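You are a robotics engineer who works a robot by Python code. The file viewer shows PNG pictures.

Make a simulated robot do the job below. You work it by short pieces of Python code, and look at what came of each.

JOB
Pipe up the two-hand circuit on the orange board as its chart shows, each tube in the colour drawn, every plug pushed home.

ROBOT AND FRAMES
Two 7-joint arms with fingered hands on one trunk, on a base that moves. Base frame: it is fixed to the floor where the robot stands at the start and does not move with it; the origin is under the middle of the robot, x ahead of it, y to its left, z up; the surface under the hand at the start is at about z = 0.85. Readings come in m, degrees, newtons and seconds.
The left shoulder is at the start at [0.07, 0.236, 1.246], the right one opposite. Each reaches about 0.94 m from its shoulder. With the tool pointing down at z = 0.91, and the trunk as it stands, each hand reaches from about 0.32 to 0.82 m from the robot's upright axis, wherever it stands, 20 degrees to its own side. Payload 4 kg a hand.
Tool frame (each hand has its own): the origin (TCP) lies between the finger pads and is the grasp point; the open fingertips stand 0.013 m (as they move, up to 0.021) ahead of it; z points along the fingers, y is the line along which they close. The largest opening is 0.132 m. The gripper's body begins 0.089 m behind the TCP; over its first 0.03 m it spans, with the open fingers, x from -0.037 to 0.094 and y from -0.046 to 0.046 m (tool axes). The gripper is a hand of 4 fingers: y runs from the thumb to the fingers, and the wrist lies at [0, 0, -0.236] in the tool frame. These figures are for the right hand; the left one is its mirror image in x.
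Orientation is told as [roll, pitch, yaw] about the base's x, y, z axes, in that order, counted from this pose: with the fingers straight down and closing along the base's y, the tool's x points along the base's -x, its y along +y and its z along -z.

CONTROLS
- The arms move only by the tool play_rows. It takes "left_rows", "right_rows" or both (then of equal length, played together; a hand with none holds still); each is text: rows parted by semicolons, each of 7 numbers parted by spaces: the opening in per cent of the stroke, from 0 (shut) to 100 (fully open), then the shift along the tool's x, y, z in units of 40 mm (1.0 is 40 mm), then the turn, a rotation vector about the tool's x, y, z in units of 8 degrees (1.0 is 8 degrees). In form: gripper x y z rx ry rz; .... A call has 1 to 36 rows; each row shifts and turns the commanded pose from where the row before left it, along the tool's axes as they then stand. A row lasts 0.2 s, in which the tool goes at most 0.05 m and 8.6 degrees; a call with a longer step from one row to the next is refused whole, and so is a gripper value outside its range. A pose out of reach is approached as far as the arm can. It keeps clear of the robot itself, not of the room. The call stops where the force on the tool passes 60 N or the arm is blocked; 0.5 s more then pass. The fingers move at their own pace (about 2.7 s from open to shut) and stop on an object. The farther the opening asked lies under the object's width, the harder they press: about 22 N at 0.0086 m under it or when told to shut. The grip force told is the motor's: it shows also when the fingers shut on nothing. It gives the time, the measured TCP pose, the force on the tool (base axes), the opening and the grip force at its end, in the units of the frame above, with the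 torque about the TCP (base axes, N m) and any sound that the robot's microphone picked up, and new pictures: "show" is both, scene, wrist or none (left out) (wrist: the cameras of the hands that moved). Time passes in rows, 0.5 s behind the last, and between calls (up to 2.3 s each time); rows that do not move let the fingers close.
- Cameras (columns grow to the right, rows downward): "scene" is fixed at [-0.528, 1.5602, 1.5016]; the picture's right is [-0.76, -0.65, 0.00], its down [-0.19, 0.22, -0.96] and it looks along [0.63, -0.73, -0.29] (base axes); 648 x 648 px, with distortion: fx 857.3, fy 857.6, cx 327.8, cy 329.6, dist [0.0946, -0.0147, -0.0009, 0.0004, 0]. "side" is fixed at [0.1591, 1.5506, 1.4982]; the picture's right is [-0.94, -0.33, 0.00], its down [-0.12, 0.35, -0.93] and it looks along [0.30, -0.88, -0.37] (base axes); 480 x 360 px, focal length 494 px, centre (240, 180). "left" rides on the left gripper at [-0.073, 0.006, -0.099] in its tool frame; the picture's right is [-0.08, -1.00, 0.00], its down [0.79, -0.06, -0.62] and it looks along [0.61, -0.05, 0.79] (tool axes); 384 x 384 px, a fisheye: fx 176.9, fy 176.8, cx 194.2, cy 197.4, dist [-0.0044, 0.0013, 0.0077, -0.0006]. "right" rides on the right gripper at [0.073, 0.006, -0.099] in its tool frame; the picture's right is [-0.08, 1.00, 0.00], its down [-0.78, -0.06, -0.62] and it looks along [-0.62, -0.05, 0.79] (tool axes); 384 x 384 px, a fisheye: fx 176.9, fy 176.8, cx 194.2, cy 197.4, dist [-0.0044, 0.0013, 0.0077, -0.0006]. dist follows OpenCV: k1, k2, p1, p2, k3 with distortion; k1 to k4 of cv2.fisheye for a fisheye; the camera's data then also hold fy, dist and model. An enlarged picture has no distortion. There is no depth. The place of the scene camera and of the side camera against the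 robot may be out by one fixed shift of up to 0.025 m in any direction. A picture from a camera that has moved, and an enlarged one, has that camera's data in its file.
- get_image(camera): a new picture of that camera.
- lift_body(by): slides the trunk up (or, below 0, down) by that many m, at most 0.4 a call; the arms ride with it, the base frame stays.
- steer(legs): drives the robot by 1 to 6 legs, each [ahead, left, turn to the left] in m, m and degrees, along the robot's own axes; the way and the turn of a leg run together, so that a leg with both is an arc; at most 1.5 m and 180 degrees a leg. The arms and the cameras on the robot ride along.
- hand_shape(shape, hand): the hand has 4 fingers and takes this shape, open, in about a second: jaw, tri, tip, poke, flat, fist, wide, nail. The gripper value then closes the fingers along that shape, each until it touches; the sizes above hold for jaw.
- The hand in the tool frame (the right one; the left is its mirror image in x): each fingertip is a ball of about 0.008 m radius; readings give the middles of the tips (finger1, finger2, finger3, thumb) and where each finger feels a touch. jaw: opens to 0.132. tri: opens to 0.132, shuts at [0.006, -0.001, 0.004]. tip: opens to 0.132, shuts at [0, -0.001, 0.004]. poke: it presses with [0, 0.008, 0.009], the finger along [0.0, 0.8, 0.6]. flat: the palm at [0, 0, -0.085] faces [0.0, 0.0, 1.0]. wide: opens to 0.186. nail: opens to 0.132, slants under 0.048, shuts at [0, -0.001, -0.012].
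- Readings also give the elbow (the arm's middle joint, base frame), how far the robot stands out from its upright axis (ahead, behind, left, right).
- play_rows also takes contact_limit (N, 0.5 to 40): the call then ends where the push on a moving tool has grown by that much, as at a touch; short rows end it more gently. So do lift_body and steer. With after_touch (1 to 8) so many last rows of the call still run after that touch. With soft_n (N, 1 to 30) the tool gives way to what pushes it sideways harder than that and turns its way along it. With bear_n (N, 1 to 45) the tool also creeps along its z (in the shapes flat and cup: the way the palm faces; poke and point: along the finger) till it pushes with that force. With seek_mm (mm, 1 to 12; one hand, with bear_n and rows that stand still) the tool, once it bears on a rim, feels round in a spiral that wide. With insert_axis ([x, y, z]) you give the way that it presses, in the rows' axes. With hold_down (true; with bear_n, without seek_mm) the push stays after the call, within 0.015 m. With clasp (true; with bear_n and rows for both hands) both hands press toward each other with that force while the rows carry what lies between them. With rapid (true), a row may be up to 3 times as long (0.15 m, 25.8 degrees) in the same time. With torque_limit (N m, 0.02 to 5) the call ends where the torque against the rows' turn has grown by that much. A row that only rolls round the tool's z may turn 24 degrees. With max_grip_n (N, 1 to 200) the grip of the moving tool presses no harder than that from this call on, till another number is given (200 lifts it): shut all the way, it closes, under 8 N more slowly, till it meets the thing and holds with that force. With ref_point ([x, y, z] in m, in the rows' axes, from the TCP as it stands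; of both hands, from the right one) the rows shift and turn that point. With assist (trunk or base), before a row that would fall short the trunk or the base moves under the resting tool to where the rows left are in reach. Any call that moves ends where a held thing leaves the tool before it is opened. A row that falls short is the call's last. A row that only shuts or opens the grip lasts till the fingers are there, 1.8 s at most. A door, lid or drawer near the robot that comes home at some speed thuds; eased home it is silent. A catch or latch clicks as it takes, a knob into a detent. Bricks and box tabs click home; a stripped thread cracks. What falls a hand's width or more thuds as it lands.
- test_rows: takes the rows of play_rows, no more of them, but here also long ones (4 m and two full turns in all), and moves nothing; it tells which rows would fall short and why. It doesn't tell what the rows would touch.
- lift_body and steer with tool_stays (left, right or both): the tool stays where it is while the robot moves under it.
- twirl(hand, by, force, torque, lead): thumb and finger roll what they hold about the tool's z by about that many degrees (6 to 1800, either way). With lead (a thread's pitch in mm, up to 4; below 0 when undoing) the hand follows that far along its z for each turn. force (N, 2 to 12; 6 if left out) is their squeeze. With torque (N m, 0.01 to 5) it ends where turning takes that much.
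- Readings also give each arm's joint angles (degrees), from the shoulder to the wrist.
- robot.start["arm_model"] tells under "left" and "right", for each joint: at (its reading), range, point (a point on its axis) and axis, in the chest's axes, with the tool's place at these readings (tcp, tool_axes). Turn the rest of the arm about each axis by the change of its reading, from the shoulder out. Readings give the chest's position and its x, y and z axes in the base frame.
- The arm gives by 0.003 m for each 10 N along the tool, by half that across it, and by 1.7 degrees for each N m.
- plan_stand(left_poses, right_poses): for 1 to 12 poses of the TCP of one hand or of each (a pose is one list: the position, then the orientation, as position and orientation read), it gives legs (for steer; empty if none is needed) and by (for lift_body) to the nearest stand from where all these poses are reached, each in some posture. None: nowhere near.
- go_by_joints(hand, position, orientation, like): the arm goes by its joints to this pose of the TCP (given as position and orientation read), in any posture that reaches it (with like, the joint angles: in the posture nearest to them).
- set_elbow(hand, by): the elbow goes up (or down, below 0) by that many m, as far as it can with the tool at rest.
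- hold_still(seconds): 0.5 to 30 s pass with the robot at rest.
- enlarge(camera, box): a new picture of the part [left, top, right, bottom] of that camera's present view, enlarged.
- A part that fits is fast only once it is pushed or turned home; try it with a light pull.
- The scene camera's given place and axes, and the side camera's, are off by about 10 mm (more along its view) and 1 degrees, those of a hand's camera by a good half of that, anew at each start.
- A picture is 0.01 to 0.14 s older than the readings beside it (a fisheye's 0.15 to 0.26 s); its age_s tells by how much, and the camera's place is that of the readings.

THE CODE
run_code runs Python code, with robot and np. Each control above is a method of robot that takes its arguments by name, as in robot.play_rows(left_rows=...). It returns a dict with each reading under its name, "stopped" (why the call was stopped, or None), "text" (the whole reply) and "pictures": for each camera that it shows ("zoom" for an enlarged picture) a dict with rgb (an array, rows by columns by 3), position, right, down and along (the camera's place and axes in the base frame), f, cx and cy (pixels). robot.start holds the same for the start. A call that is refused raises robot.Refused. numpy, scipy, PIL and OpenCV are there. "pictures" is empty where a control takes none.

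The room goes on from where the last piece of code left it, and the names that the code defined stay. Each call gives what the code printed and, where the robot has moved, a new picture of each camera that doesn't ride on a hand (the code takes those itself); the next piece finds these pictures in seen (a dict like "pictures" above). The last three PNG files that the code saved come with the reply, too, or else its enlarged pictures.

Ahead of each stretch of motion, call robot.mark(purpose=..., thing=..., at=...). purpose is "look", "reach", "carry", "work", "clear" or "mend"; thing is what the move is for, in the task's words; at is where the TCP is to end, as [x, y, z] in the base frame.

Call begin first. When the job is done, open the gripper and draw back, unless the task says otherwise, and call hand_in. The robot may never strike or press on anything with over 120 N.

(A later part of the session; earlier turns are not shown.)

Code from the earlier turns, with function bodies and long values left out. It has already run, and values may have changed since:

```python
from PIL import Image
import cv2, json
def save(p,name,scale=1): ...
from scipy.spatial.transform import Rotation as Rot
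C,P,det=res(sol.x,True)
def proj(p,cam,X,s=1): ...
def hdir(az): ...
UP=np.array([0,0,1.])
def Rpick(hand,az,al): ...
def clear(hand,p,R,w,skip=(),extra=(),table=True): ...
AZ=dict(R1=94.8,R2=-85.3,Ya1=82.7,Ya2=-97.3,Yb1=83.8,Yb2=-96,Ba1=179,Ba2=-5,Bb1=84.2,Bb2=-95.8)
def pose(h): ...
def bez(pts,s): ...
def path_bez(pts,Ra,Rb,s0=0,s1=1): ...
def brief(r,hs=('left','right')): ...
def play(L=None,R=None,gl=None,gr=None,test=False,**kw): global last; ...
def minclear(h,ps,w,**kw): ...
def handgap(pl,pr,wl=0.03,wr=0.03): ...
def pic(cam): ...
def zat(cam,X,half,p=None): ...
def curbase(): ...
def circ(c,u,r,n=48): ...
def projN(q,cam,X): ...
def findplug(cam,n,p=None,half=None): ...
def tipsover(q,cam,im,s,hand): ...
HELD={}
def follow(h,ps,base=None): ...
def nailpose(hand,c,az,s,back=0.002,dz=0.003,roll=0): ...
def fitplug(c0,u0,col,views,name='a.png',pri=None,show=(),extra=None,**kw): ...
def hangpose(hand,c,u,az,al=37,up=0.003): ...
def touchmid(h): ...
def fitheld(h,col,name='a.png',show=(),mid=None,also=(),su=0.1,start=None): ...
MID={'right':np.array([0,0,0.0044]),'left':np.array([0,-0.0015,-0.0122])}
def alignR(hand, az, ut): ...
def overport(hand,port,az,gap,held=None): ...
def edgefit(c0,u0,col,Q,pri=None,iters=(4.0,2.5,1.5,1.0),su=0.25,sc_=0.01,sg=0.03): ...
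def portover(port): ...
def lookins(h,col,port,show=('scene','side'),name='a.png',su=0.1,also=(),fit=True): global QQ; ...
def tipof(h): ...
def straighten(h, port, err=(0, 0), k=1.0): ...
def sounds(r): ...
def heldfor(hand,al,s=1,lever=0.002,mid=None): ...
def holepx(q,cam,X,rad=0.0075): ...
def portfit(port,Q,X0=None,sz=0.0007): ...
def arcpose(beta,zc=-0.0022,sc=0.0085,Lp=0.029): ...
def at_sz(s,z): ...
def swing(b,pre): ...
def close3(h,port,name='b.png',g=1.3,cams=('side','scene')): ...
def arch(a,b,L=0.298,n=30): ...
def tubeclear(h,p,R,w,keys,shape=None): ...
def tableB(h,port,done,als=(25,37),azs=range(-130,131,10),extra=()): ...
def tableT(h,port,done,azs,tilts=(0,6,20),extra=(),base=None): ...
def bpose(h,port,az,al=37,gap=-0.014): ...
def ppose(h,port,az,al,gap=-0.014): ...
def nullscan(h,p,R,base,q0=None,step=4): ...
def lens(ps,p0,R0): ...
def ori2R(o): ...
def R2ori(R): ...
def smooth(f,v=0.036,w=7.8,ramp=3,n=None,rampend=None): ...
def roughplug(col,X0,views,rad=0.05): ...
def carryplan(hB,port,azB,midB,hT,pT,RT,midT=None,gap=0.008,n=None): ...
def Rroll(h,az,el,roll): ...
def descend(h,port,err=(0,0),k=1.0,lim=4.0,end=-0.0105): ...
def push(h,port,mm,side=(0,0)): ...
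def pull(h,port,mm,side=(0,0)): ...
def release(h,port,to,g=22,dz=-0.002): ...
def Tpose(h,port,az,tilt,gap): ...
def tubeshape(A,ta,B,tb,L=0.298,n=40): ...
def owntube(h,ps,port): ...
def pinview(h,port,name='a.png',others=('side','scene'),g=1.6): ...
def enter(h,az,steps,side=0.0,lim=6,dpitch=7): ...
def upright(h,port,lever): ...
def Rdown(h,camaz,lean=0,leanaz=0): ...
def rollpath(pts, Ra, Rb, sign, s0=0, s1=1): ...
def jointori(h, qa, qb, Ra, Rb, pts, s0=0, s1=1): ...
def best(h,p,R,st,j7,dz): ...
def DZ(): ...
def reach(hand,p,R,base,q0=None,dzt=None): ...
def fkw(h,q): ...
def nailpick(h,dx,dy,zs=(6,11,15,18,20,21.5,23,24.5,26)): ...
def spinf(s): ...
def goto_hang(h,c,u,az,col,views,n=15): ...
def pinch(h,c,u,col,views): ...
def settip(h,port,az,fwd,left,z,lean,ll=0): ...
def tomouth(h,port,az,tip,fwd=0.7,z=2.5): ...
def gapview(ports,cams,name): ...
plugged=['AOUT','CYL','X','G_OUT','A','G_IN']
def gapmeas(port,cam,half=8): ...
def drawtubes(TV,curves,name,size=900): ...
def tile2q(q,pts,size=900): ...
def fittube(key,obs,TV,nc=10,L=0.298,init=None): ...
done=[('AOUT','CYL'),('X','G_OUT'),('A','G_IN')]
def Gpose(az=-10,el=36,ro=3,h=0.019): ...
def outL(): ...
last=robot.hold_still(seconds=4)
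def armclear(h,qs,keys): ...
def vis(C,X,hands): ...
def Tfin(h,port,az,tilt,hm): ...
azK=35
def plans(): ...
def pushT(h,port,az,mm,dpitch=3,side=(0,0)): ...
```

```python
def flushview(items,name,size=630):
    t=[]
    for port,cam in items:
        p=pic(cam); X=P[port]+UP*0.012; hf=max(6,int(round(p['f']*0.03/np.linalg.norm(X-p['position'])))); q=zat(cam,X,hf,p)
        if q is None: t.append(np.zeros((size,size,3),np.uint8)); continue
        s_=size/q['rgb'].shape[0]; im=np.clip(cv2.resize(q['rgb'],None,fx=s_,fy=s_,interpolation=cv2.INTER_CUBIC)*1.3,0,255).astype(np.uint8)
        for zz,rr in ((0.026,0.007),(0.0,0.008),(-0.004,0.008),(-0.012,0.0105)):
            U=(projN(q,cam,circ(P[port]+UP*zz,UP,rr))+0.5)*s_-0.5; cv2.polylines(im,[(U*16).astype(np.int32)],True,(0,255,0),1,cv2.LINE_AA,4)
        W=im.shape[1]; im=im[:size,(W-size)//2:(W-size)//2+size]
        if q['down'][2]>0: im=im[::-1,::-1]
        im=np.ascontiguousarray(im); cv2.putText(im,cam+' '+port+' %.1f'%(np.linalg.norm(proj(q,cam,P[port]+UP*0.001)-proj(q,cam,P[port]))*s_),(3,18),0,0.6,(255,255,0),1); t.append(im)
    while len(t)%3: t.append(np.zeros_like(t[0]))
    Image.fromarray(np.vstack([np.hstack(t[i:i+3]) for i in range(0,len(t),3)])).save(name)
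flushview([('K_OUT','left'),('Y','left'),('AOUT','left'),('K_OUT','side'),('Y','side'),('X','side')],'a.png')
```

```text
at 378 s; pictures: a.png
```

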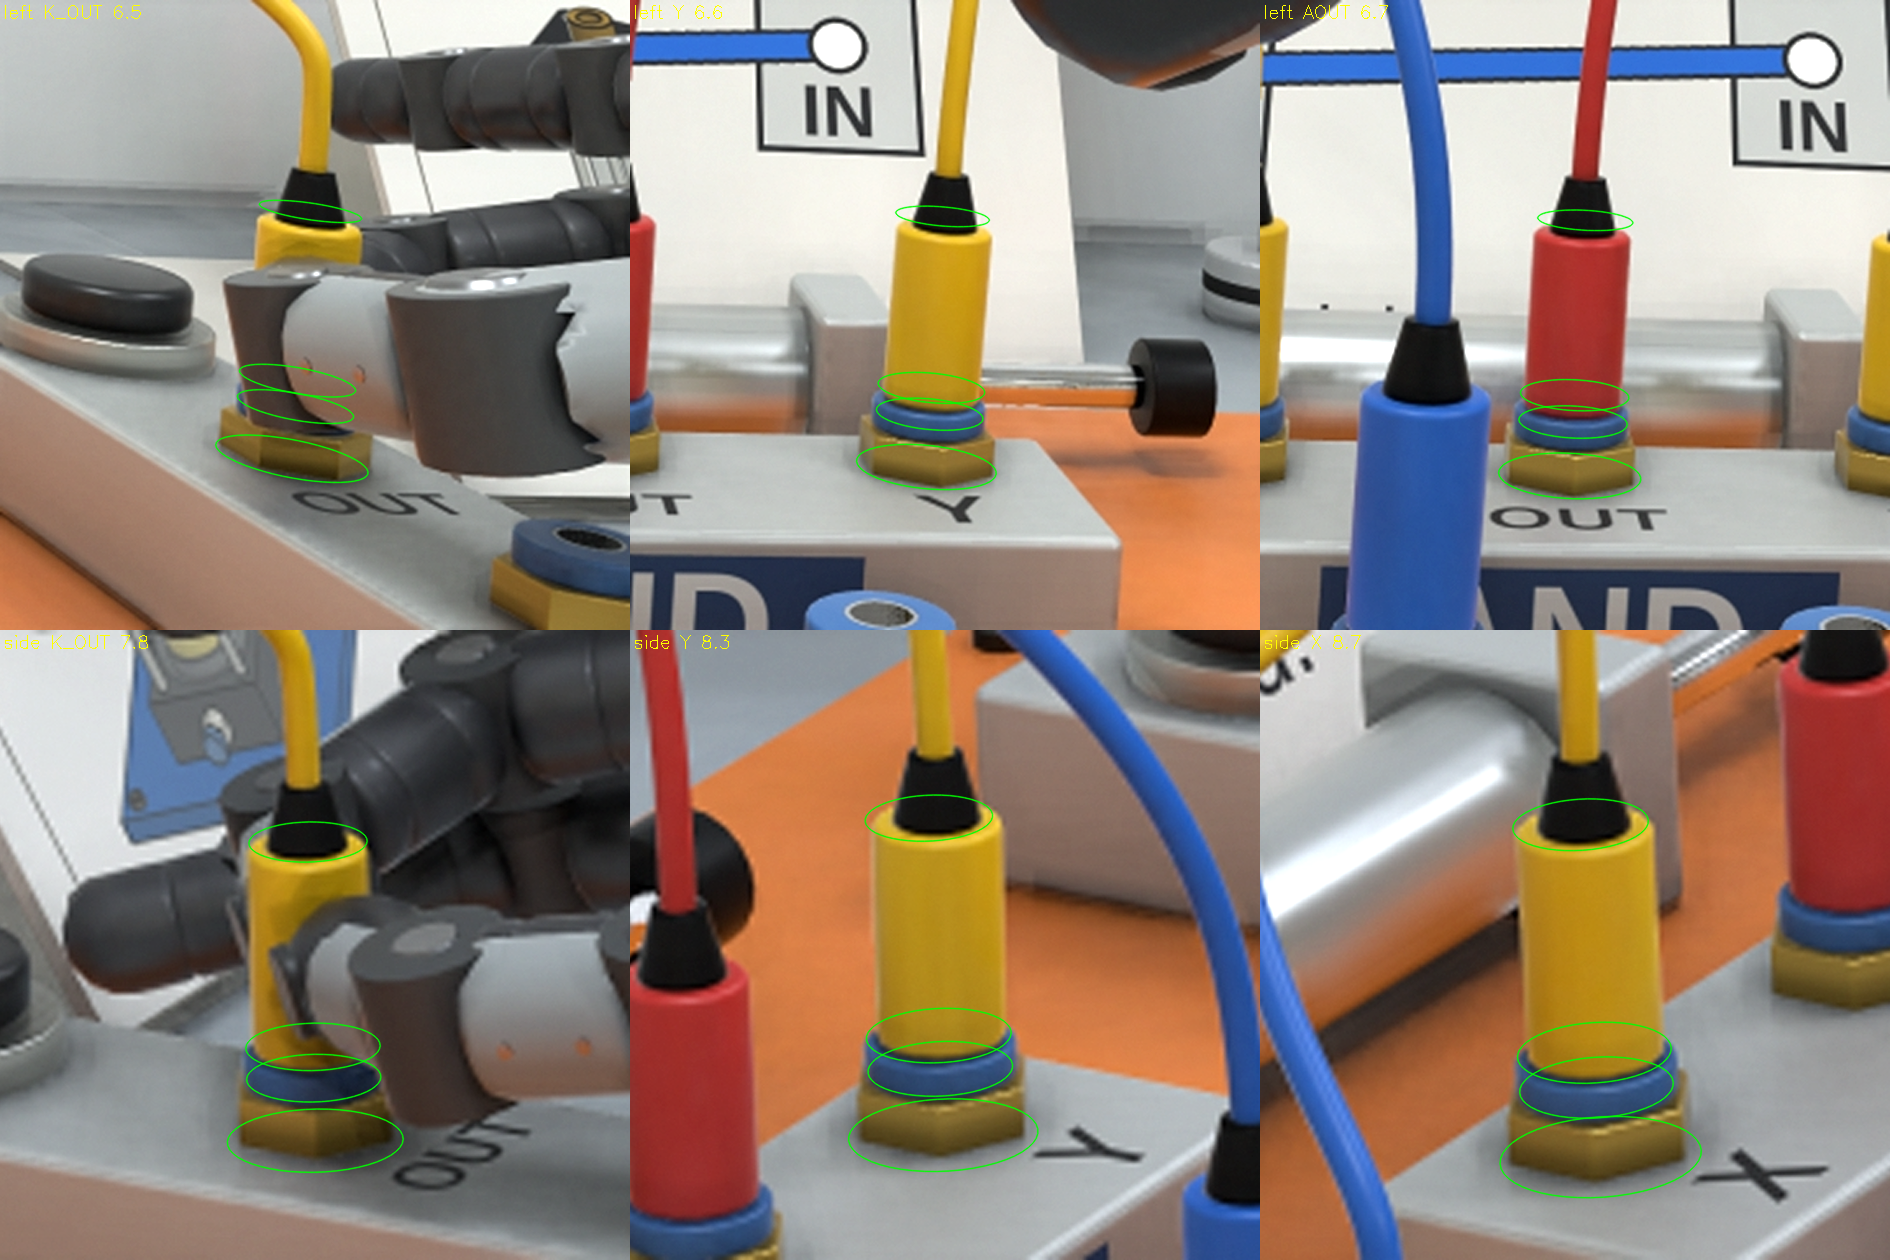

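```python
r=pull('right','K_OUT',9.0); plugged.append('K_OUT'); done=done+[('Y','K_OUT')] if ('Y','K_OUT') not in done else done
pB,RB_=nailpose('right',P['Bb1'],AZ['Bb1'],-1,back=0.002,roll=0.8); pBp=pB+UP*0.022
for s in ([70,45,-120,112,-50,-28,-30],[50,40,-80,112,-60,-30,-40]):
    m_,qb=reach('right',pBp,RB_,curbase(),q0=s); print(m_,qb.round(0))
print(clear('right',pB,RB_,0.024)); print(clear('right',*nailpose('right',P['Bb2'],AZ['Bb2'],-1,back=0.002,roll=0.8),0.024))
save(zat('side',np.array([0.47,-0.25,0.88]),40),'a.png',2.5)
```

```text
stopped: None t 379.9 {}
right ('position', [0.7657, 0.121, 0.9115]) ('orientation', [0.1, 75.1, -144.8]) ('force', [3.5, 2.6, 0.9]) ('width', 0.006) ('finger_force', 21.5) ('joint angles', [33.0, 36.5, -82.2, 76.8, 18.2, 8.8, 141.0])
[] [3.18, 0.97, 0.58]
24.25659593845267 [ 57.  62. -98. 113. -60. -27. -50.]
20.626441901893507 [ 49.  63. -88. 112. -63. -29. -52.]
[(np.float64(1.3), 'table', 'idle'), (np.float64(144.7), 'plate', 'cam'), (np.float64(150.0), 'rods', 'cam')]
[(np.float64(-8.4), 'plate', 'idle'), (np.float64(-2.0), 'cap', 'idle'), (np.float64(1.3), 'table', 'idle')]
at 380 s; pictures: scene, side, a.png
```

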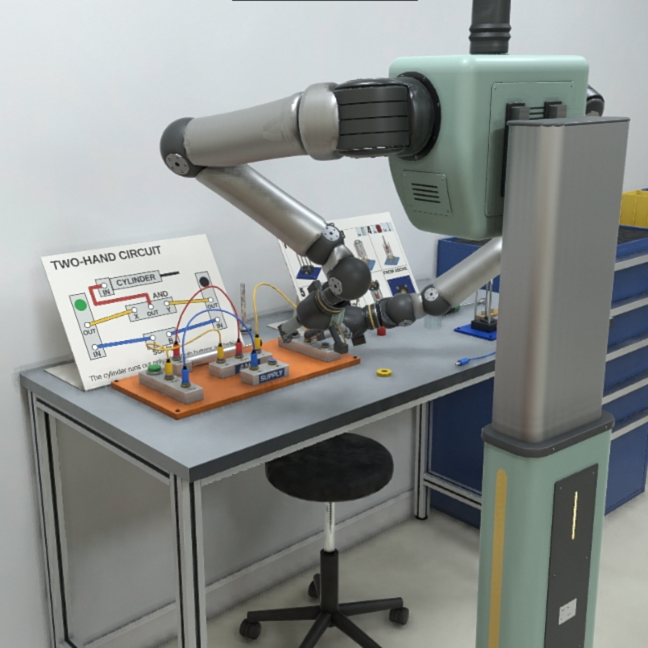

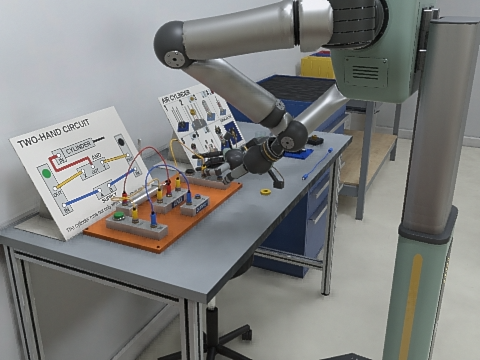

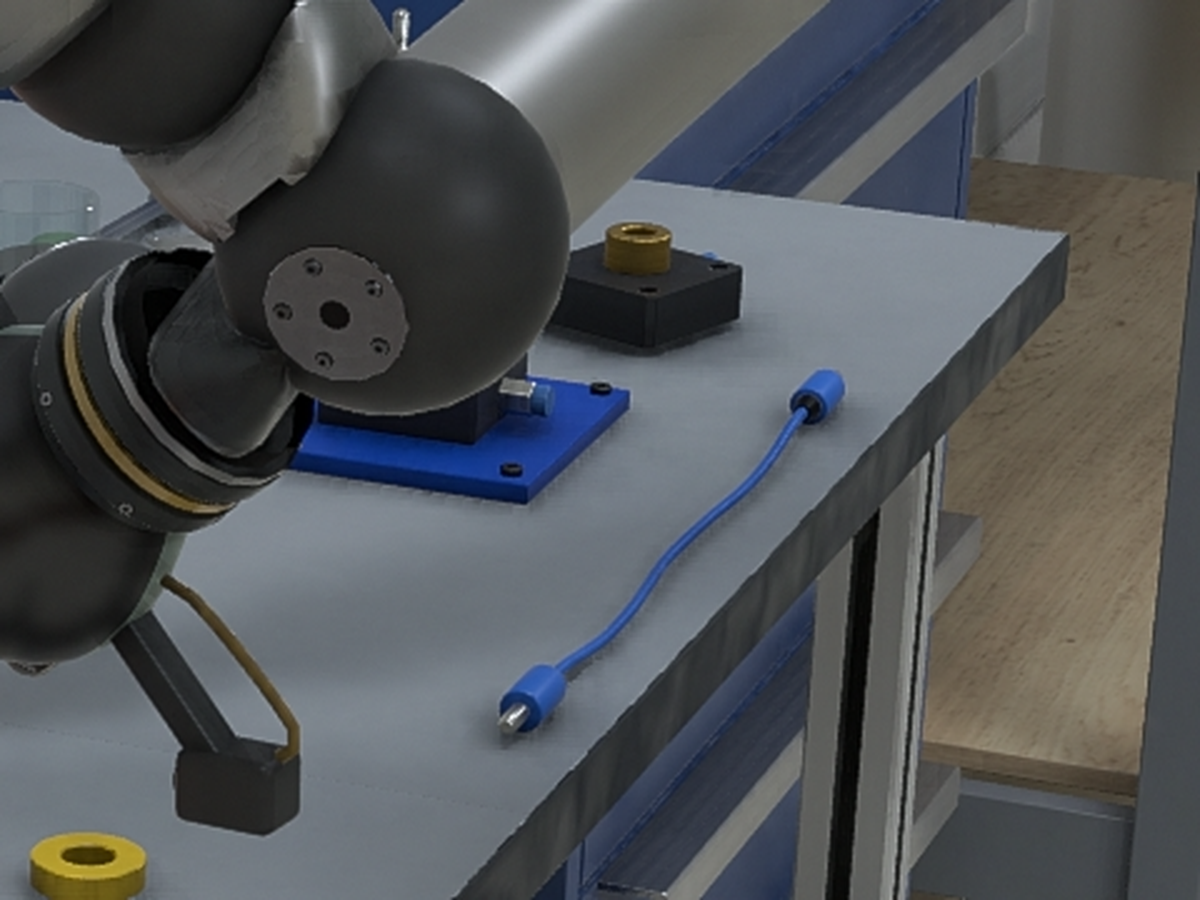

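```python
r=pull('right','K_OUT',3.2,side=(0.0015,0.0006))
def outR():
    pr0,Rr0=pose('right'); m_,qb=reach('right',pBp,RB_,curbase(),q0=[70,45,-120,112,-50,-28,-30])
    return smooth(jointori('right',last['right_joint angles'],qb,Rr0,RB_,[pr0,pr0-Rr0[:,2]*0.085+UP*0.03,np.array([0.60,0.02,1.02]),pBp+UP*0.13,pBp],0.17,0.93),w=8.3,ramp=4,rampend=4)
ps=outR(); print(len(ps),follow('right',ps),[int(clear('right',*x,0.025,skip=('plugK_OUT',))[0][0]) for x in ps],[tubeclear('right',*x,0.025,done)[0] for x in ps],min(handgap(pose('left'),x) for x in ps)); print(play(R=ps,test=True)[:300])
qB=follow('right',ps)[1]
def liftpath(p0,R0,p1=(0.445,-0.30,1.09),el=52,az=-88):
    R1=Rpick('right',az,el); p1=np.array(p1)
    PA=smooth(path_bez([p0,p0+[0,-0.015,0.09],p1+[0.005,0.11,-0.015],p1],R0,R1,0.03,0.85),v=0.028,ramp=3,rampend=2)
    return PA+[(p1+np.array([0.0008,0.001,0.008])*k,R1) for k in range(1,12)]
for p1,el,az in (((0.445,-0.30,1.09),52,-88),((0.445,-0.32,1.09),60,-90),((0.45,-0.27,1.09),60,-90),((0.445,-0.33,1.09),52,-80)):
    PA=liftpath(pBp,RB_,p1,el,az); q=qB.copy(); ms=[]
    for p,R in PA: m_,q=reach('right',p,R,curbase(),q0=q); ms.append(int(m_))
    print(p1,el,az,ms,q.round(0),minclear('right',PA[3:],0.012))
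```

```text
stopped: None t 381.4 {}
right ('position', [0.7669, 0.1213, 0.912]) ('orientation', [0.1, 75.1, -144.9]) ('force', [1.1, 0.4, -7.6]) ('width', 0.0059) ('finger_force', 21.8) ('joint angles', [33.0, 36.6, -82.2, 77.2, 18.1, 8.6, 140.9])
[] [1.96, 0.25, -6.29]
36 ([45, 53, 52, 52, 48, 44, 41, 39, 37, 35, 33, 32, 31, 29, 28, 28, 27, 26, 26, 25, 25, 24, 24, 23, 23, 23, 22, 20, 19, 18, 17, 16, 17, 20, 21, 21], array([ 50.,  62., -90., 112., -63., -29., -51.])) [11, 15, 25, 42, 65, 78, 88, 98, 104, 105, 105, 106, 107, 108, 109, 111, 113, 115, 117, 119, 121, 123, 125, 126, 126, 126, 124, 117, 110, 102, 94, 83, 62, 41, 27, 23] [17, 19, 32, 57, 86, 103, 117, 128, 132, 132, 132, 133, 136, 140, 144, 146, 149, 156, 164, 176, 189, 204, 221, 239, 258, 275, 278, 282, 287, 291, 291, 292, 297, 302, 304, 304] (155, 'idle', 'act')
every row is in reach
right fingertips at the last pose, as now bent (base frame): [[0.367, -0.092, 0.874], [0.443, -0.077, 0.885], [0.378, -0.047, 0.871], [0.467, -0.079, 0.887]]
(0.445, -0.3, 1.09) 52 -88 [20, 19, 16, 12, 8, 5, 2, 1, 1, -3, -32, -51, -62, -68, -68, -78, -87, -96, -104, -111, -118, -125, -130, -136, -140, -144] [ 145.   61. -146.  136.  -83.  -16.  -38.] (np.float64(82.6), 'table', 'idle', 0)
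(0.445, -0.32, 1.09) 60 -90 [20, 19, 16, 12, 9, 5, 3, 1, 1, 1, 1, -18, -33, -44, -54, -56, -60, -79, -92, -104, -116, -127, -137, -147, -156, -164] [ 153.   73. -146.  129.  -83.  -13.  -53.] (np.float64(84.7), 'table', 'idle', 0)
(0.45, -0.27, 1.09) 60 -90 [20, 19, 16, 12, 8, 5, 3, 1, 1, 1, 1, -19, -30, -33, -42, -50, -58, -66, -72, -79, -85, -90, -95, -99, -103] [ 146.   62. -146.  134.  -83.   -9.  -40.] (np.float64(85.7), 'table', 'idle', 0)
(0.445, -0.33, 1.09) 52 -80 [20, 19, 16, 12, 9, 6, 3, 1, 1, 1, -15, -37, -48, -50, -61, -68, -78, -84, -87, -87, -111, -129, -143, -156, -169, -180, -191] [ 154.   77. -146.  135.  -83.  -24.  -56.] (np.float64(80.2), 'table', 'idle', 0)
at 381 s; pictures: scene, side
```

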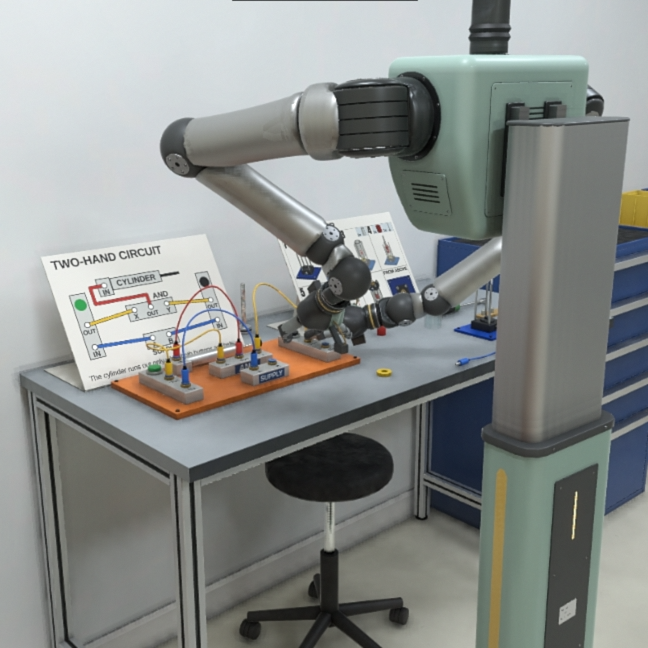

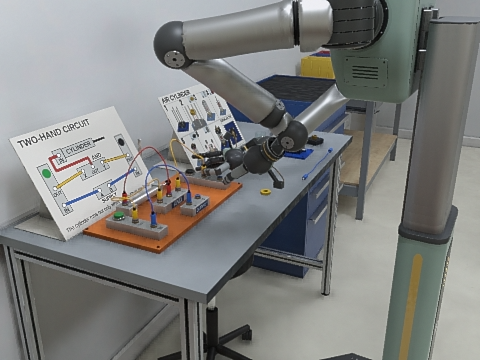

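```python
def mbest(h,p,R,seeds_):
    o=[reach(h,p,R,curbase(),q0=s) for s in seeds_]; return max(o,key=lambda a:a[0])
sd=[[80,60,-95,125,-60,-10,0],[100,60,-120,125,-60,10,0]]
for pos in ((0.445,-0.30,1.10),(0.445,-0.30,1.20),(0.46,-0.15,1.20),(0.55,-0.10,1.20),(0.60,0.05,1.20)):
    print(pos)
    for ln in (20,35,50):
        print('  ',ln,[(la,int(mbest('right',np.array(pos),Rdown('right',-130,ln,la),sd)[0])) for la in (-60,-30,0,30,60,90)])
print(Rdown('right',-130,30,0)[:,2])
```

```text
(0.445, -0.3, 1.1)
   20 [(-60, 5), (-30, 18), (0, 23), (30, 24), (60, 11), (90, -40)]
   35 [(-60, 8), (-30, 10), (0, 20), (30, 34), (60, 20), (90, -25)]
   50 [(-60, 1), (-30, 7), (0, 20), (30, 32), (60, 28), (90, -199)]
(0.445, -0.3, 1.2)
   20 [(-60, -22), (-30, 13), (0, 17), (30, 15), (60, 8), (90, -207)]
   35 [(-60, -7), (-30, 5), (0, 16), (30, 28), (60, 15), (90, -189)]
   50 [(-60, -158), (-30, -11), (0, 14), (30, 26), (60, 21), (90, -420)]
(0.46, -0.15, 1.2)
   20 [(-60, -40), (-30, -114), (0, -24), (30, 5), (60, 1), (90, -77)]
   35 [(-60, -115), (-30, -143), (0, -91), (30, 4), (60, 18), (90, -51)]
   50 [(-60, -162), (-30, -251), (0, -128), (30, 6), (60, 23), (90, -36)]
(0.55, -0.1, 1.2)
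   20 [(-60, 3), (-30, 1), (0, 3), (30, 6), (60, 6), (90, 4)]
   35 [(-60, 2), (-30, -50), (0, -32), (30, 7), (60, 17), (90, 7)]
   50 [(-60, -9), (-30, -119), (0, -98), (30, 6), (60, 25), (90, 10)]
(0.6, 0.05, 1.2)
   20 [(-60, 12), (-30, 12), (0, 9), (30, 12), (60, 17), (90, 16)]
   35 [(-60, 10), (-30, 4), (0, -17), (30, 3), (60, 15), (90, 21)]
   50 [(-60, 6), (-30, -5), (0, -85), (30, -24), (60, 14), (90, 30)]
[ 0.5    0.    -0.866]
at 381 s; pictures: none, as the robot has not moved
```

```python
release('right','K_OUT',pBp,g=18,dz=-0.0015)
ps=outR(); print(len(ps)); tx=play(R=ps[:36],test=True); assert tx.startswith('every') and len(ps)<=36
robot.mark(purpose='reach',thing='plug of the second blue tube',at=[float(v) for v in pB])
r=play(R=ps); brief(r,('right',)); print(sounds(r))
o=findplug('right','Bb1'); p,R=pose('right'); print(o[0],o[1],'in tool',(R.T@(o[0]-p)*1000).round(1))
q=zat('right',p+R@MID['right']-UP*0.012,45); im=cv2.resize(q['rgb'],None,fx=2.5,fy=2.5,interpolation=cv2.INTER_CUBIC); im=np.clip(im*1.5,0,255).astype(np.uint8); tipsover(q,'right',im,2.5,'right')
for X in (o[0],p+R@MID['right'],p+R@np.array([0,-0.0005,0.013])):
    u=(proj(q,'right',X)+.5)*2.5; cv2.drawMarker(im,(int(u[0]),int(u[1])),(255,0,0),0,14,1)
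Image.fromarray(np.hstack([im,cv2.resize(o[3],(960,960))])).save('a.png')
gapview(['K_OUT','Y','AOUT','X'],['left','side'],'b.png'); save(zat('side',np.array([0.78,0.28,0.97]),70),'c.png',2.5)
```

```text
stopped: None t 383.3 {}
right ('position', [0.7657, 0.1215, 0.9141]) ('orientation', [0.0, 75.1, -144.9]) ('force', [0.2, 0.1, 0.4]) ('width', 0.025) ('finger_force', 0.2) ('joint angles', [33.1, 36.7, -82.1, 77.2, 17.9, 8.6, 141.0])
36
stopped: None t 390.9 {}
right ('position', [0.4562, -0.079, 0.8696]) ('orientation', [1.0, -0.2, 84.0]) ('force', [0.7, -0.1, -0.1]) ('width', 0.0249) ('finger_force', 0.0) ('joint angles', [63.1, 61.4, -106.6, 113.4, -56.7, -26.1, -48.1])
[]
[ 0.4542 -0.0747  0.8576] 84.46630939985867 in tool [-4.   2.2 12. ]
at 391 s; pictures: scene, side, a.png, b.png, c.png
```

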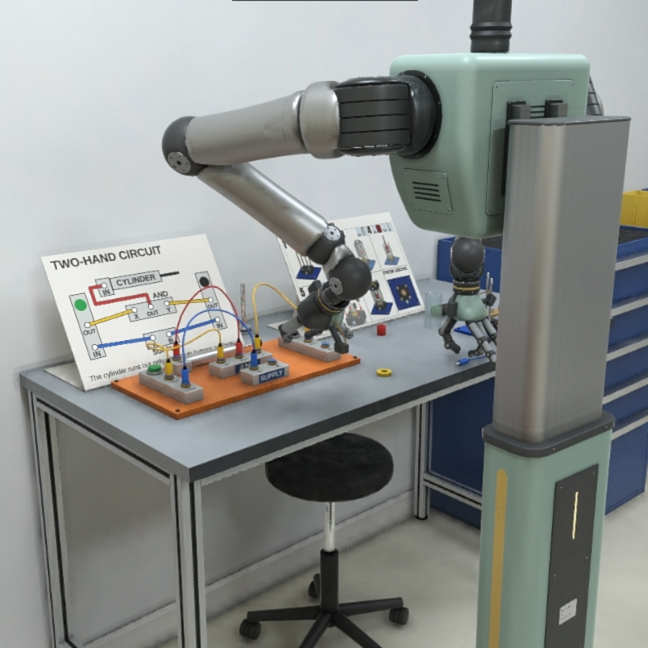

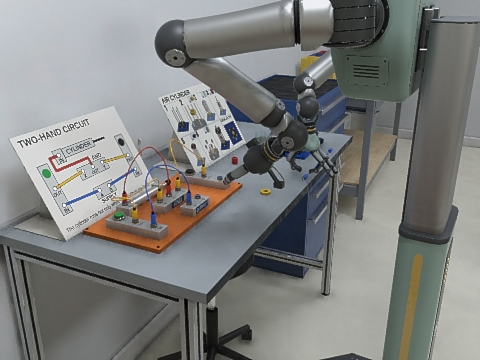

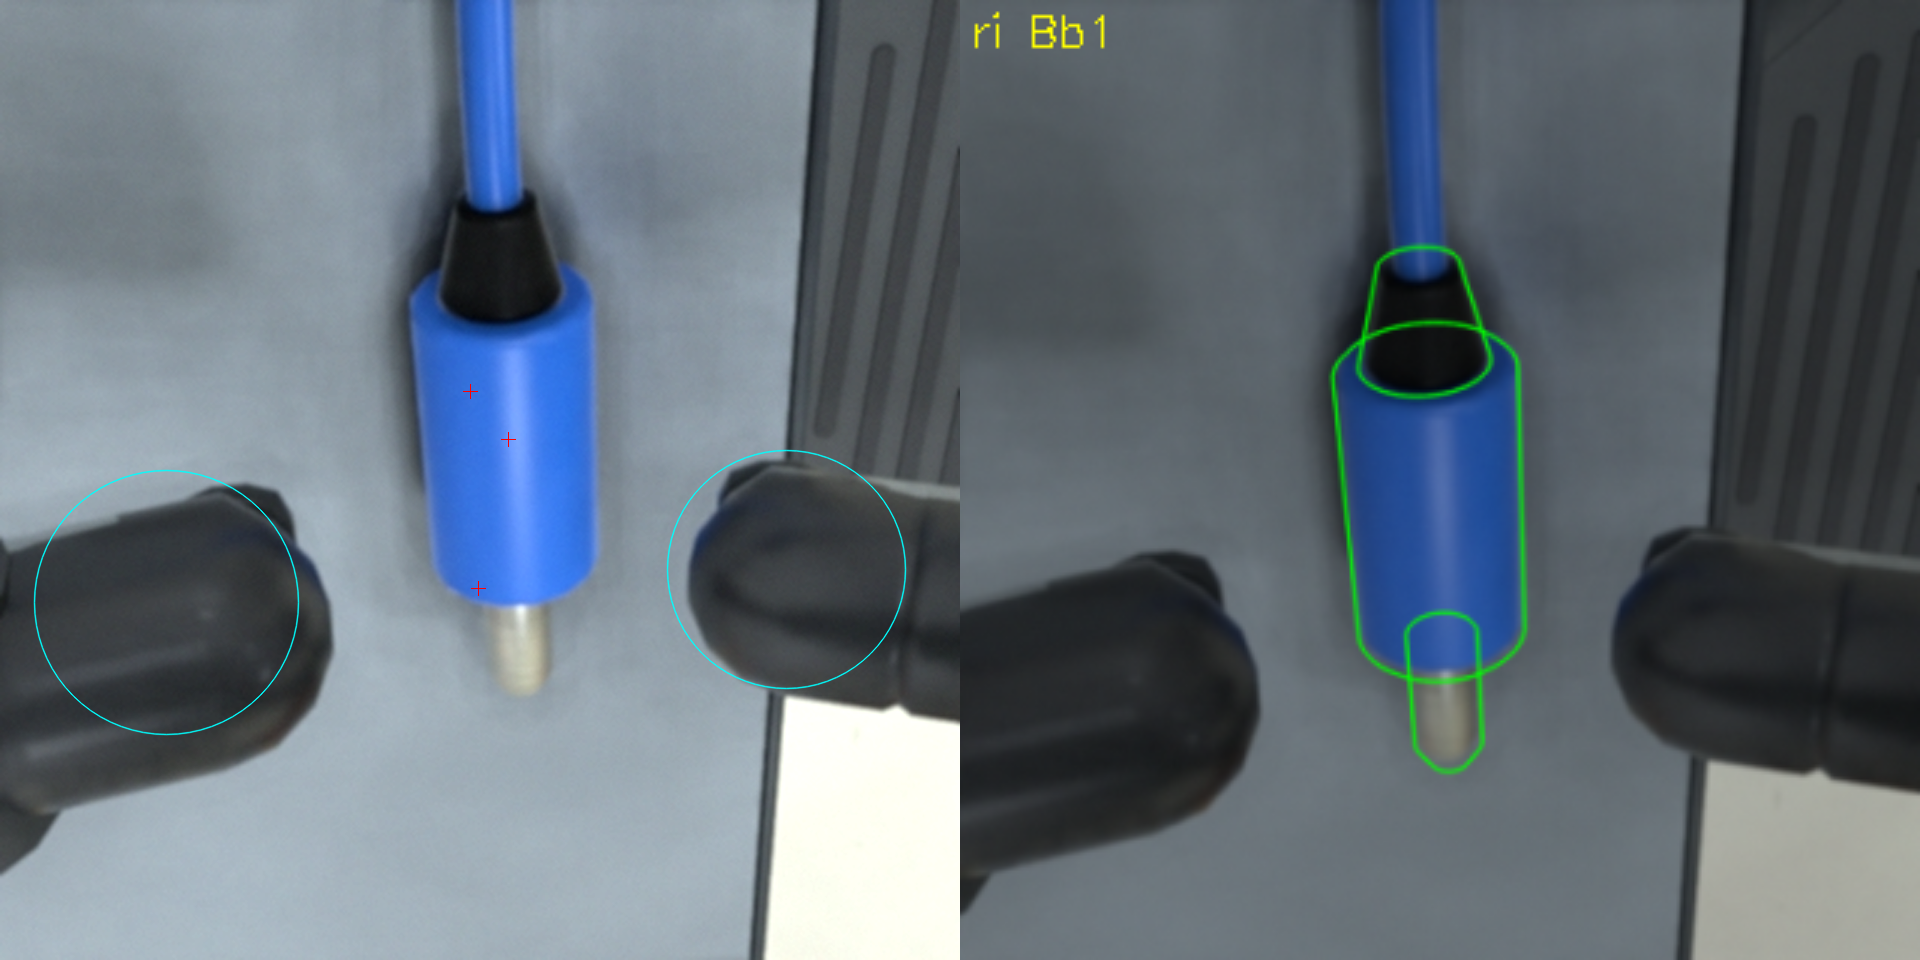

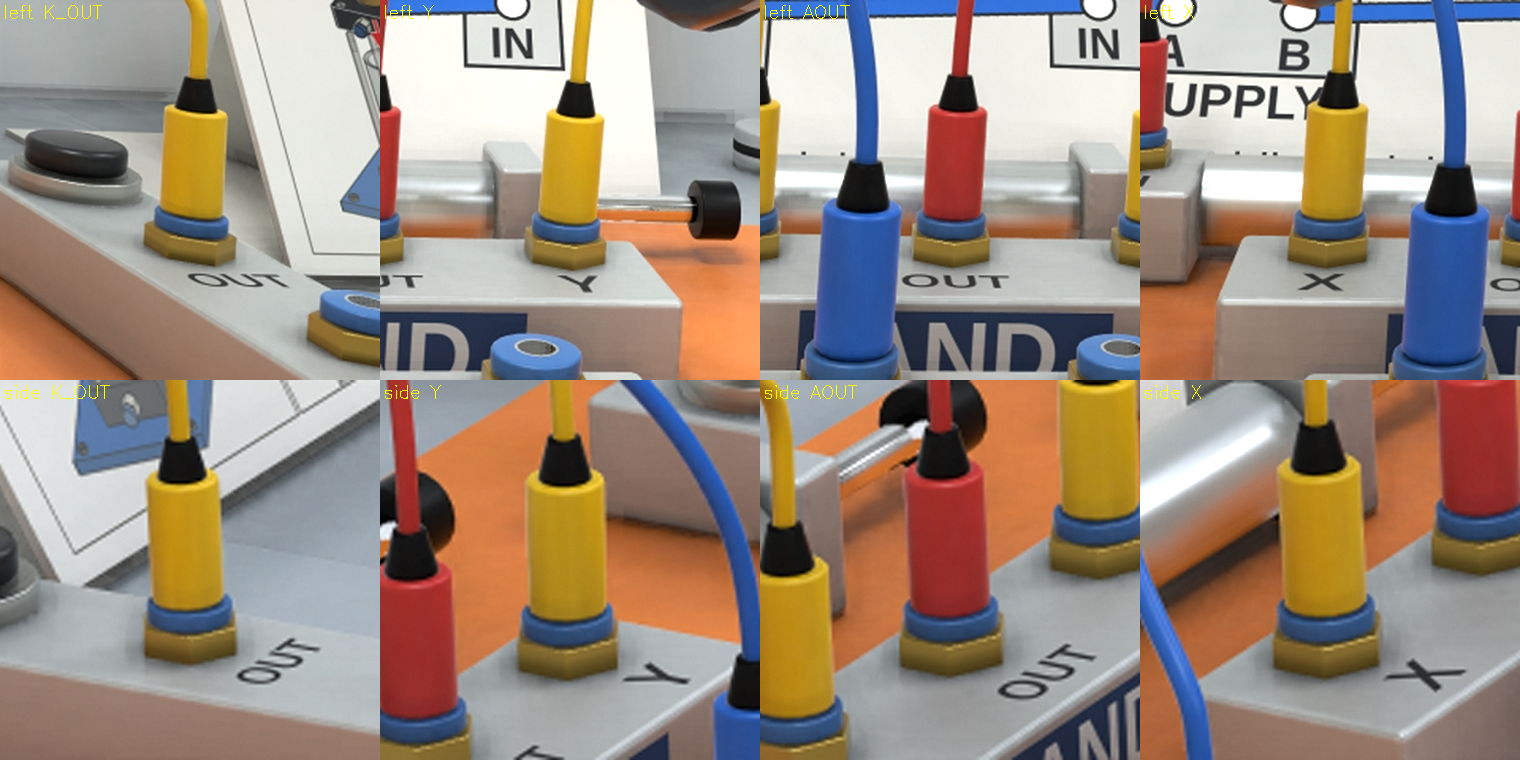

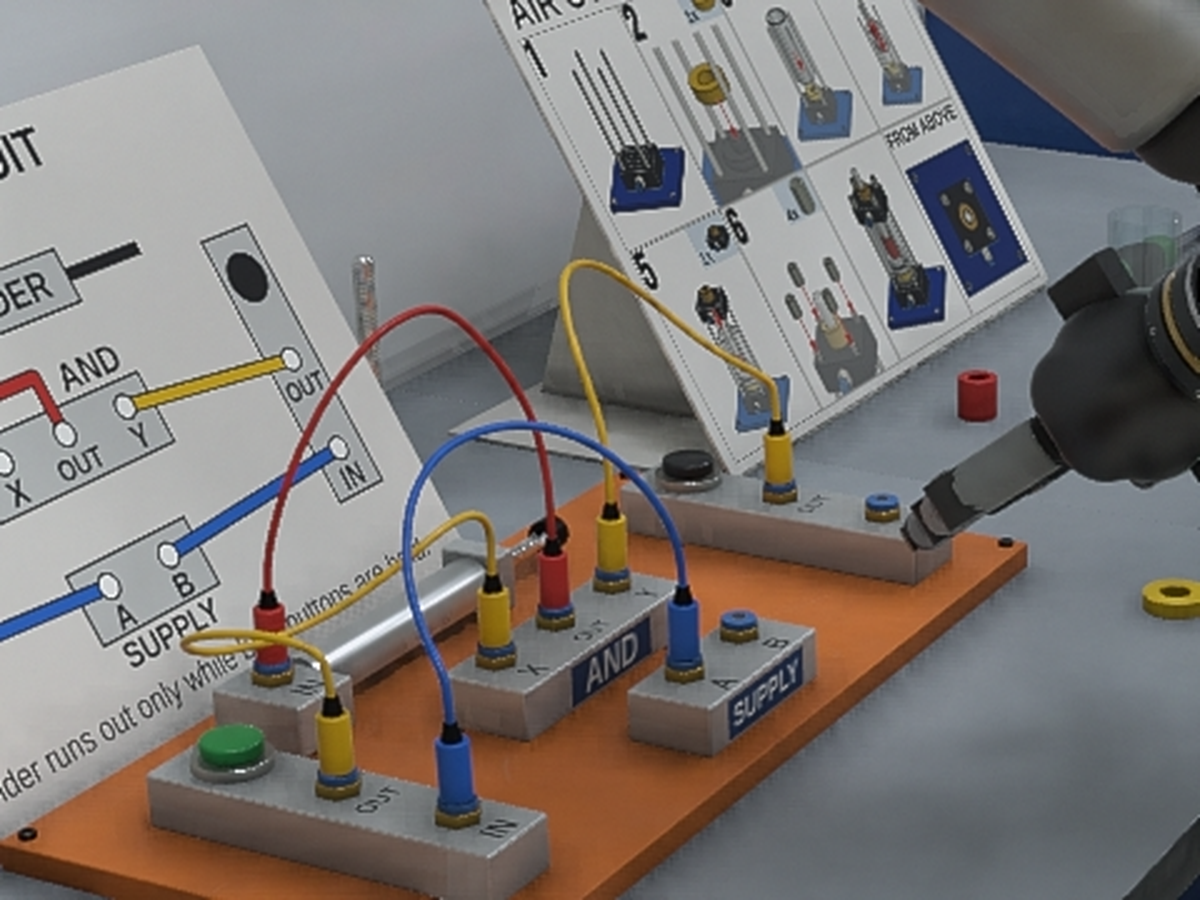

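```python
nailpick('right',-0.0002,0.0004)
p,R=pose('right'); save(zat('right',p+R@MID['right'],40),'b.png',2)
robot.mark(purpose='carry',thing='second blue tube',at=[0.597,0.15,1.165])
r=play(R=[(p+UP*z/1000,R) for z in (6,14,22,22,22)]); brief(r,('right',)); print(r.get('right_touch'))
HELD['right']=heldfor('right',91,s=-1,lever=0.0025); c,u,Q=fitheld('right','B',su=0.08,show=('scene','side'))
pr0,Rr0=pose('right'); R1=Rdown('right',-100,33,25); p1=np.array([0.445,-0.31,1.115])
PA=smooth(path_bez([pr0,pr0+[0,-0.015,0.10],p1+[0.005,0.11,-0.015],p1],Rr0,R1,0.03,0.8),v=0.028,ramp=3,rampend=2)
PA+=[(p1+np.array([0.0003,0.001,0.0085])*k,R1) for k in range(1,13)]
ct,ut=HELD['right']; print(len(PA),[int(1000*np.linalg.norm(p+R@(ct-ut*0.021)-(P['Bb2']-hdir(AZ['Bb2'])*0.021))) for p,R in PA])
print(follow('right',PA),minclear('right',PA[2:],0.012)); print(play(R=PA,test=True)[:300])
pa1=PA[-1][0]
def spinf(s):
    ca=-100-172*s; la=25+63*s; ln=33+15*s
    H=bez([pa1[:2]+0.035*hdir(-100)[:2],(0.44,-0.18),(0.55,0.02),(0.60,0.205)],s); off=0.035+0.015*s
    return np.r_[H-off*hdir(ca)[:2],pa1[2]+0.012*np.sin(np.pi*s)-(pa1[2]-1.167)*s**2.5],Rdown('right',ca,ln,la)
PS=smooth(spinf,v=0.03,w=8.3,ramp=5.2,rampend=5.2); q=follow('right',PA)[1]; ms=[]
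for p,R in PS: m_,q=reach('right',p,R,curbase(),q0=q); ms.append(int(m_))
print(len(PS),ms,q.round(0),PS[-1][0],min(handgap(pose('left'),x) for x in PS)); print(play(R=PA[2::3]+[PA[-1]]+PS[1::2]+[PS[-1]],test=True)[:300])
```

```text
stopped: stopped in row 9 (right hand): the force on the tool changed by as much as was asked; the commanded pose now lies on the row's line, as far along as the tool got t 393.3 {}
right ('position', [0.4533, -0.0775, 0.8471]) ('orientation', [0.9, -0.2, 84.0]) ('force', [-0.5, 0.5, 0.9]) ('width', 0.0243) ('finger_force', 0.1) ('joint angles', [60.6, 59.8, -107.1, 110.1, -53.3, -26.8, -50.5])
[None, None, None, [0.0002, -0.021, -0.0037]]
[ 0.4535 -0.0775  0.847 ] [0.6, -0.1, 2.0] [None, None, None, [0.0007, -0.0209, -0.0024]]
stopped: None t 395.9 {}
right ('position', [0.4532, -0.0771, 0.8457]) ('orientation', [0.9, -0.2, 84.0]) ('force', [0.0, -0.6, 3.6]) ('width', 0.0108) ('finger_force', 5.4) ('joint angles', [60.4, 59.7, -107.1, 110.0, -53.2, -26.8, -50.5])
[None, [0.0005, 0.0064, -0.0091], None, [0.0009, -0.0112, -0.0092]] [[0.023, 0.0923, -0.0035], [-0.0011, 0.0127, -0.0112], [-0.0233, 0.0912, -0.0025], [0.0001, -0.0156, -0.0133]]
stopped: None t 397.1 {}
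right ('position', [0.453, -0.0771, 0.8689]) ('orientation', [0.9, -0.3, 83.9]) ('force', [-0.2, -1.1, -0.5]) ('width', 0.0099) ('finger_force', 5.2) ('joint angles', [62.3, 61.5, -106.1, 113.4, -56.5, -26.6, -48.3])
[None, [-0.0001, 0.0051, -0.0109], None, [-0.0003, -0.009, -0.0109]]
plug [ 0.4544 -0.0764  0.8809] az 84.0 el 2.9 [68, array([-0.041])] med 0.04
held right [ -0.9  -1.1 -12. ] [-0.999  0.002 -0.045] alpha 92.6 skew 0.1
28 [296, 295, 292, 289, 285, 281, 278, 275, 273, 271, 271, 270, 270, 270, 268, 268, 276, 285, 293, 302, 310, 319, 327, 336, 345, 353, 362, 370]
([23, 20, 19, 20, 18, 15, 13, 13, 13, 14, 16, 19, 22, 26, 29, 29, 29, 28, 28, 27, 27, 27, 27, 26, 26, 26, 26, 25], array([ 54., 121., -63., 117., -46.,  29., -76.])) (np.float64(57.7), 'table', 'idle', 0)
every row is in reach
right fingertips at the last pose, as now bent (base frame): [[0.368, -0.299, 1.171], [0.435, -0.297, 1.221], [0.382, -0.257, 1.187], [0.457, -0.304, 1.235]]
29 [26, 26, 25, 24, 22, 20, 19, 18, 17, 16, 16, 16, 16, 16, 17, 17, 18, 19, 20, 20, 21, 22, 23, 24, 25, 26, 26, 25, 25] [ 69.  54. -71. 116. -59.  19. 146.] [0.5983 0.155  1.167 ] (171, 'idle', 'tip')
every row is in reach
right fingertips at the last pose, as now bent (base frame): [[0.69, 0.167, 1.183], [0.609, 0.148, 1.172], [0.679, 0.139, 1.147], [0.582, 0.148, 1.173]]
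at 397 s; pictures: scene, side, b.png, a.png
```

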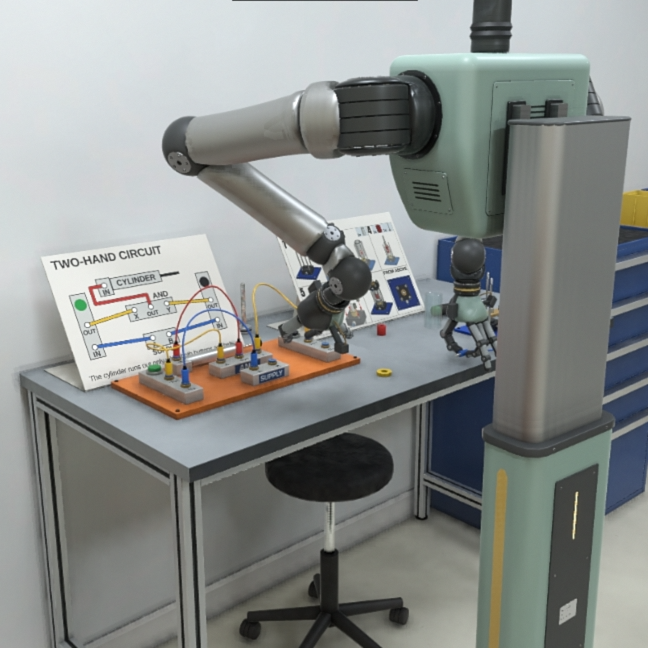

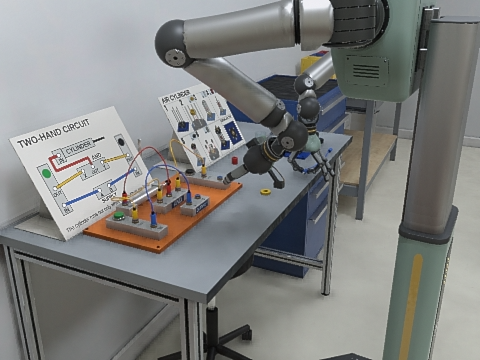

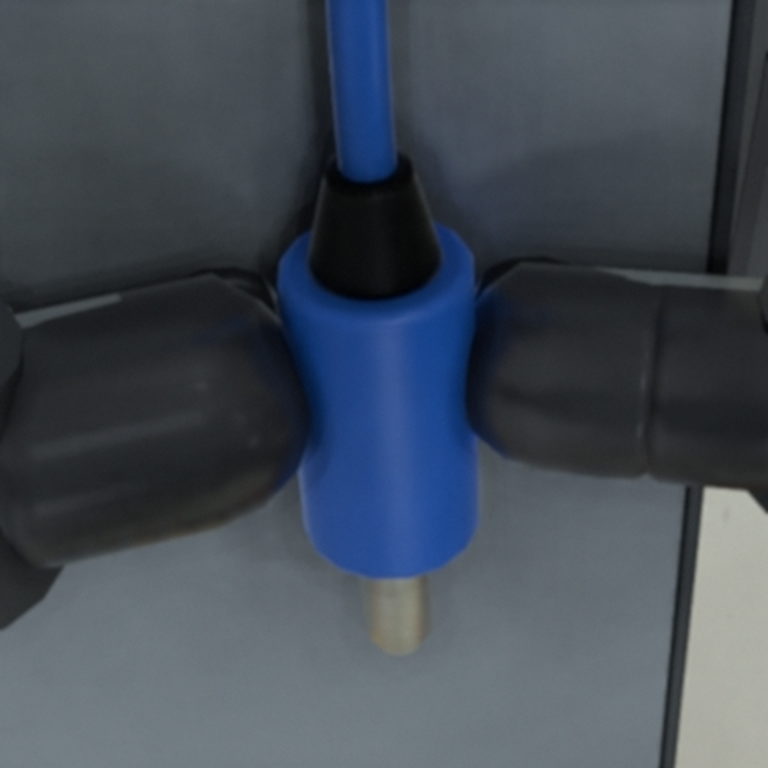

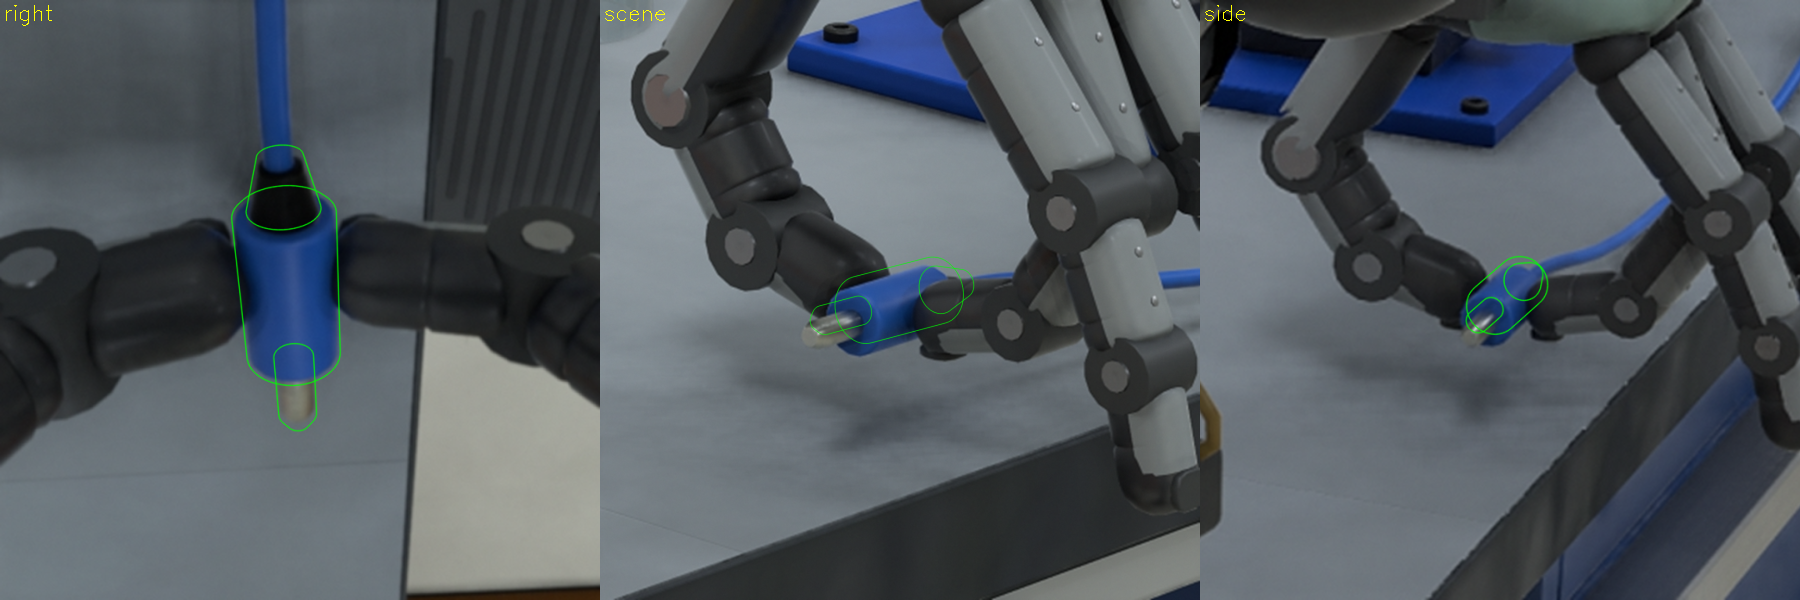

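```python
r=play(R=PA,max_grip_n=12); brief(r,('right',)); print(sounds(r),r.get('right_touch'),r['right_elbow'])
save(zat('side',np.array([0.45,-0.3,1.0]),65),'a.png',2.5); save(pic('right'),'b.png',2)
c0=roughplug('B',np.array([0.435,-0.335,0.91]),('side',),rad=0.05); print(c0)
```

```text
stopped: None t 403.8 {}
right ('position', [0.4518, -0.2974, 1.216]) ('orientation', [-27.7, -18.0, 84.8]) ('force', [-0.9, -0.4, -1.1]) ('width', 0.0085) ('finger_force', 12.2) ('joint angles', [75.0, 116.0, -70.7, 116.3, -62.7, 24.8, -80.4])
[] [None, [-0.0005, 0.0054, -0.0108], None, [0.0006, -0.0088, -0.0111]] [0.0253, -0.2588, 1.4676]
['side'] [ 0.   0.   0.  -0.   0.1]
[ 0.4372 -0.3368  0.917 ]
at 407 s; pictures: scene, side, a.png, b.png
```

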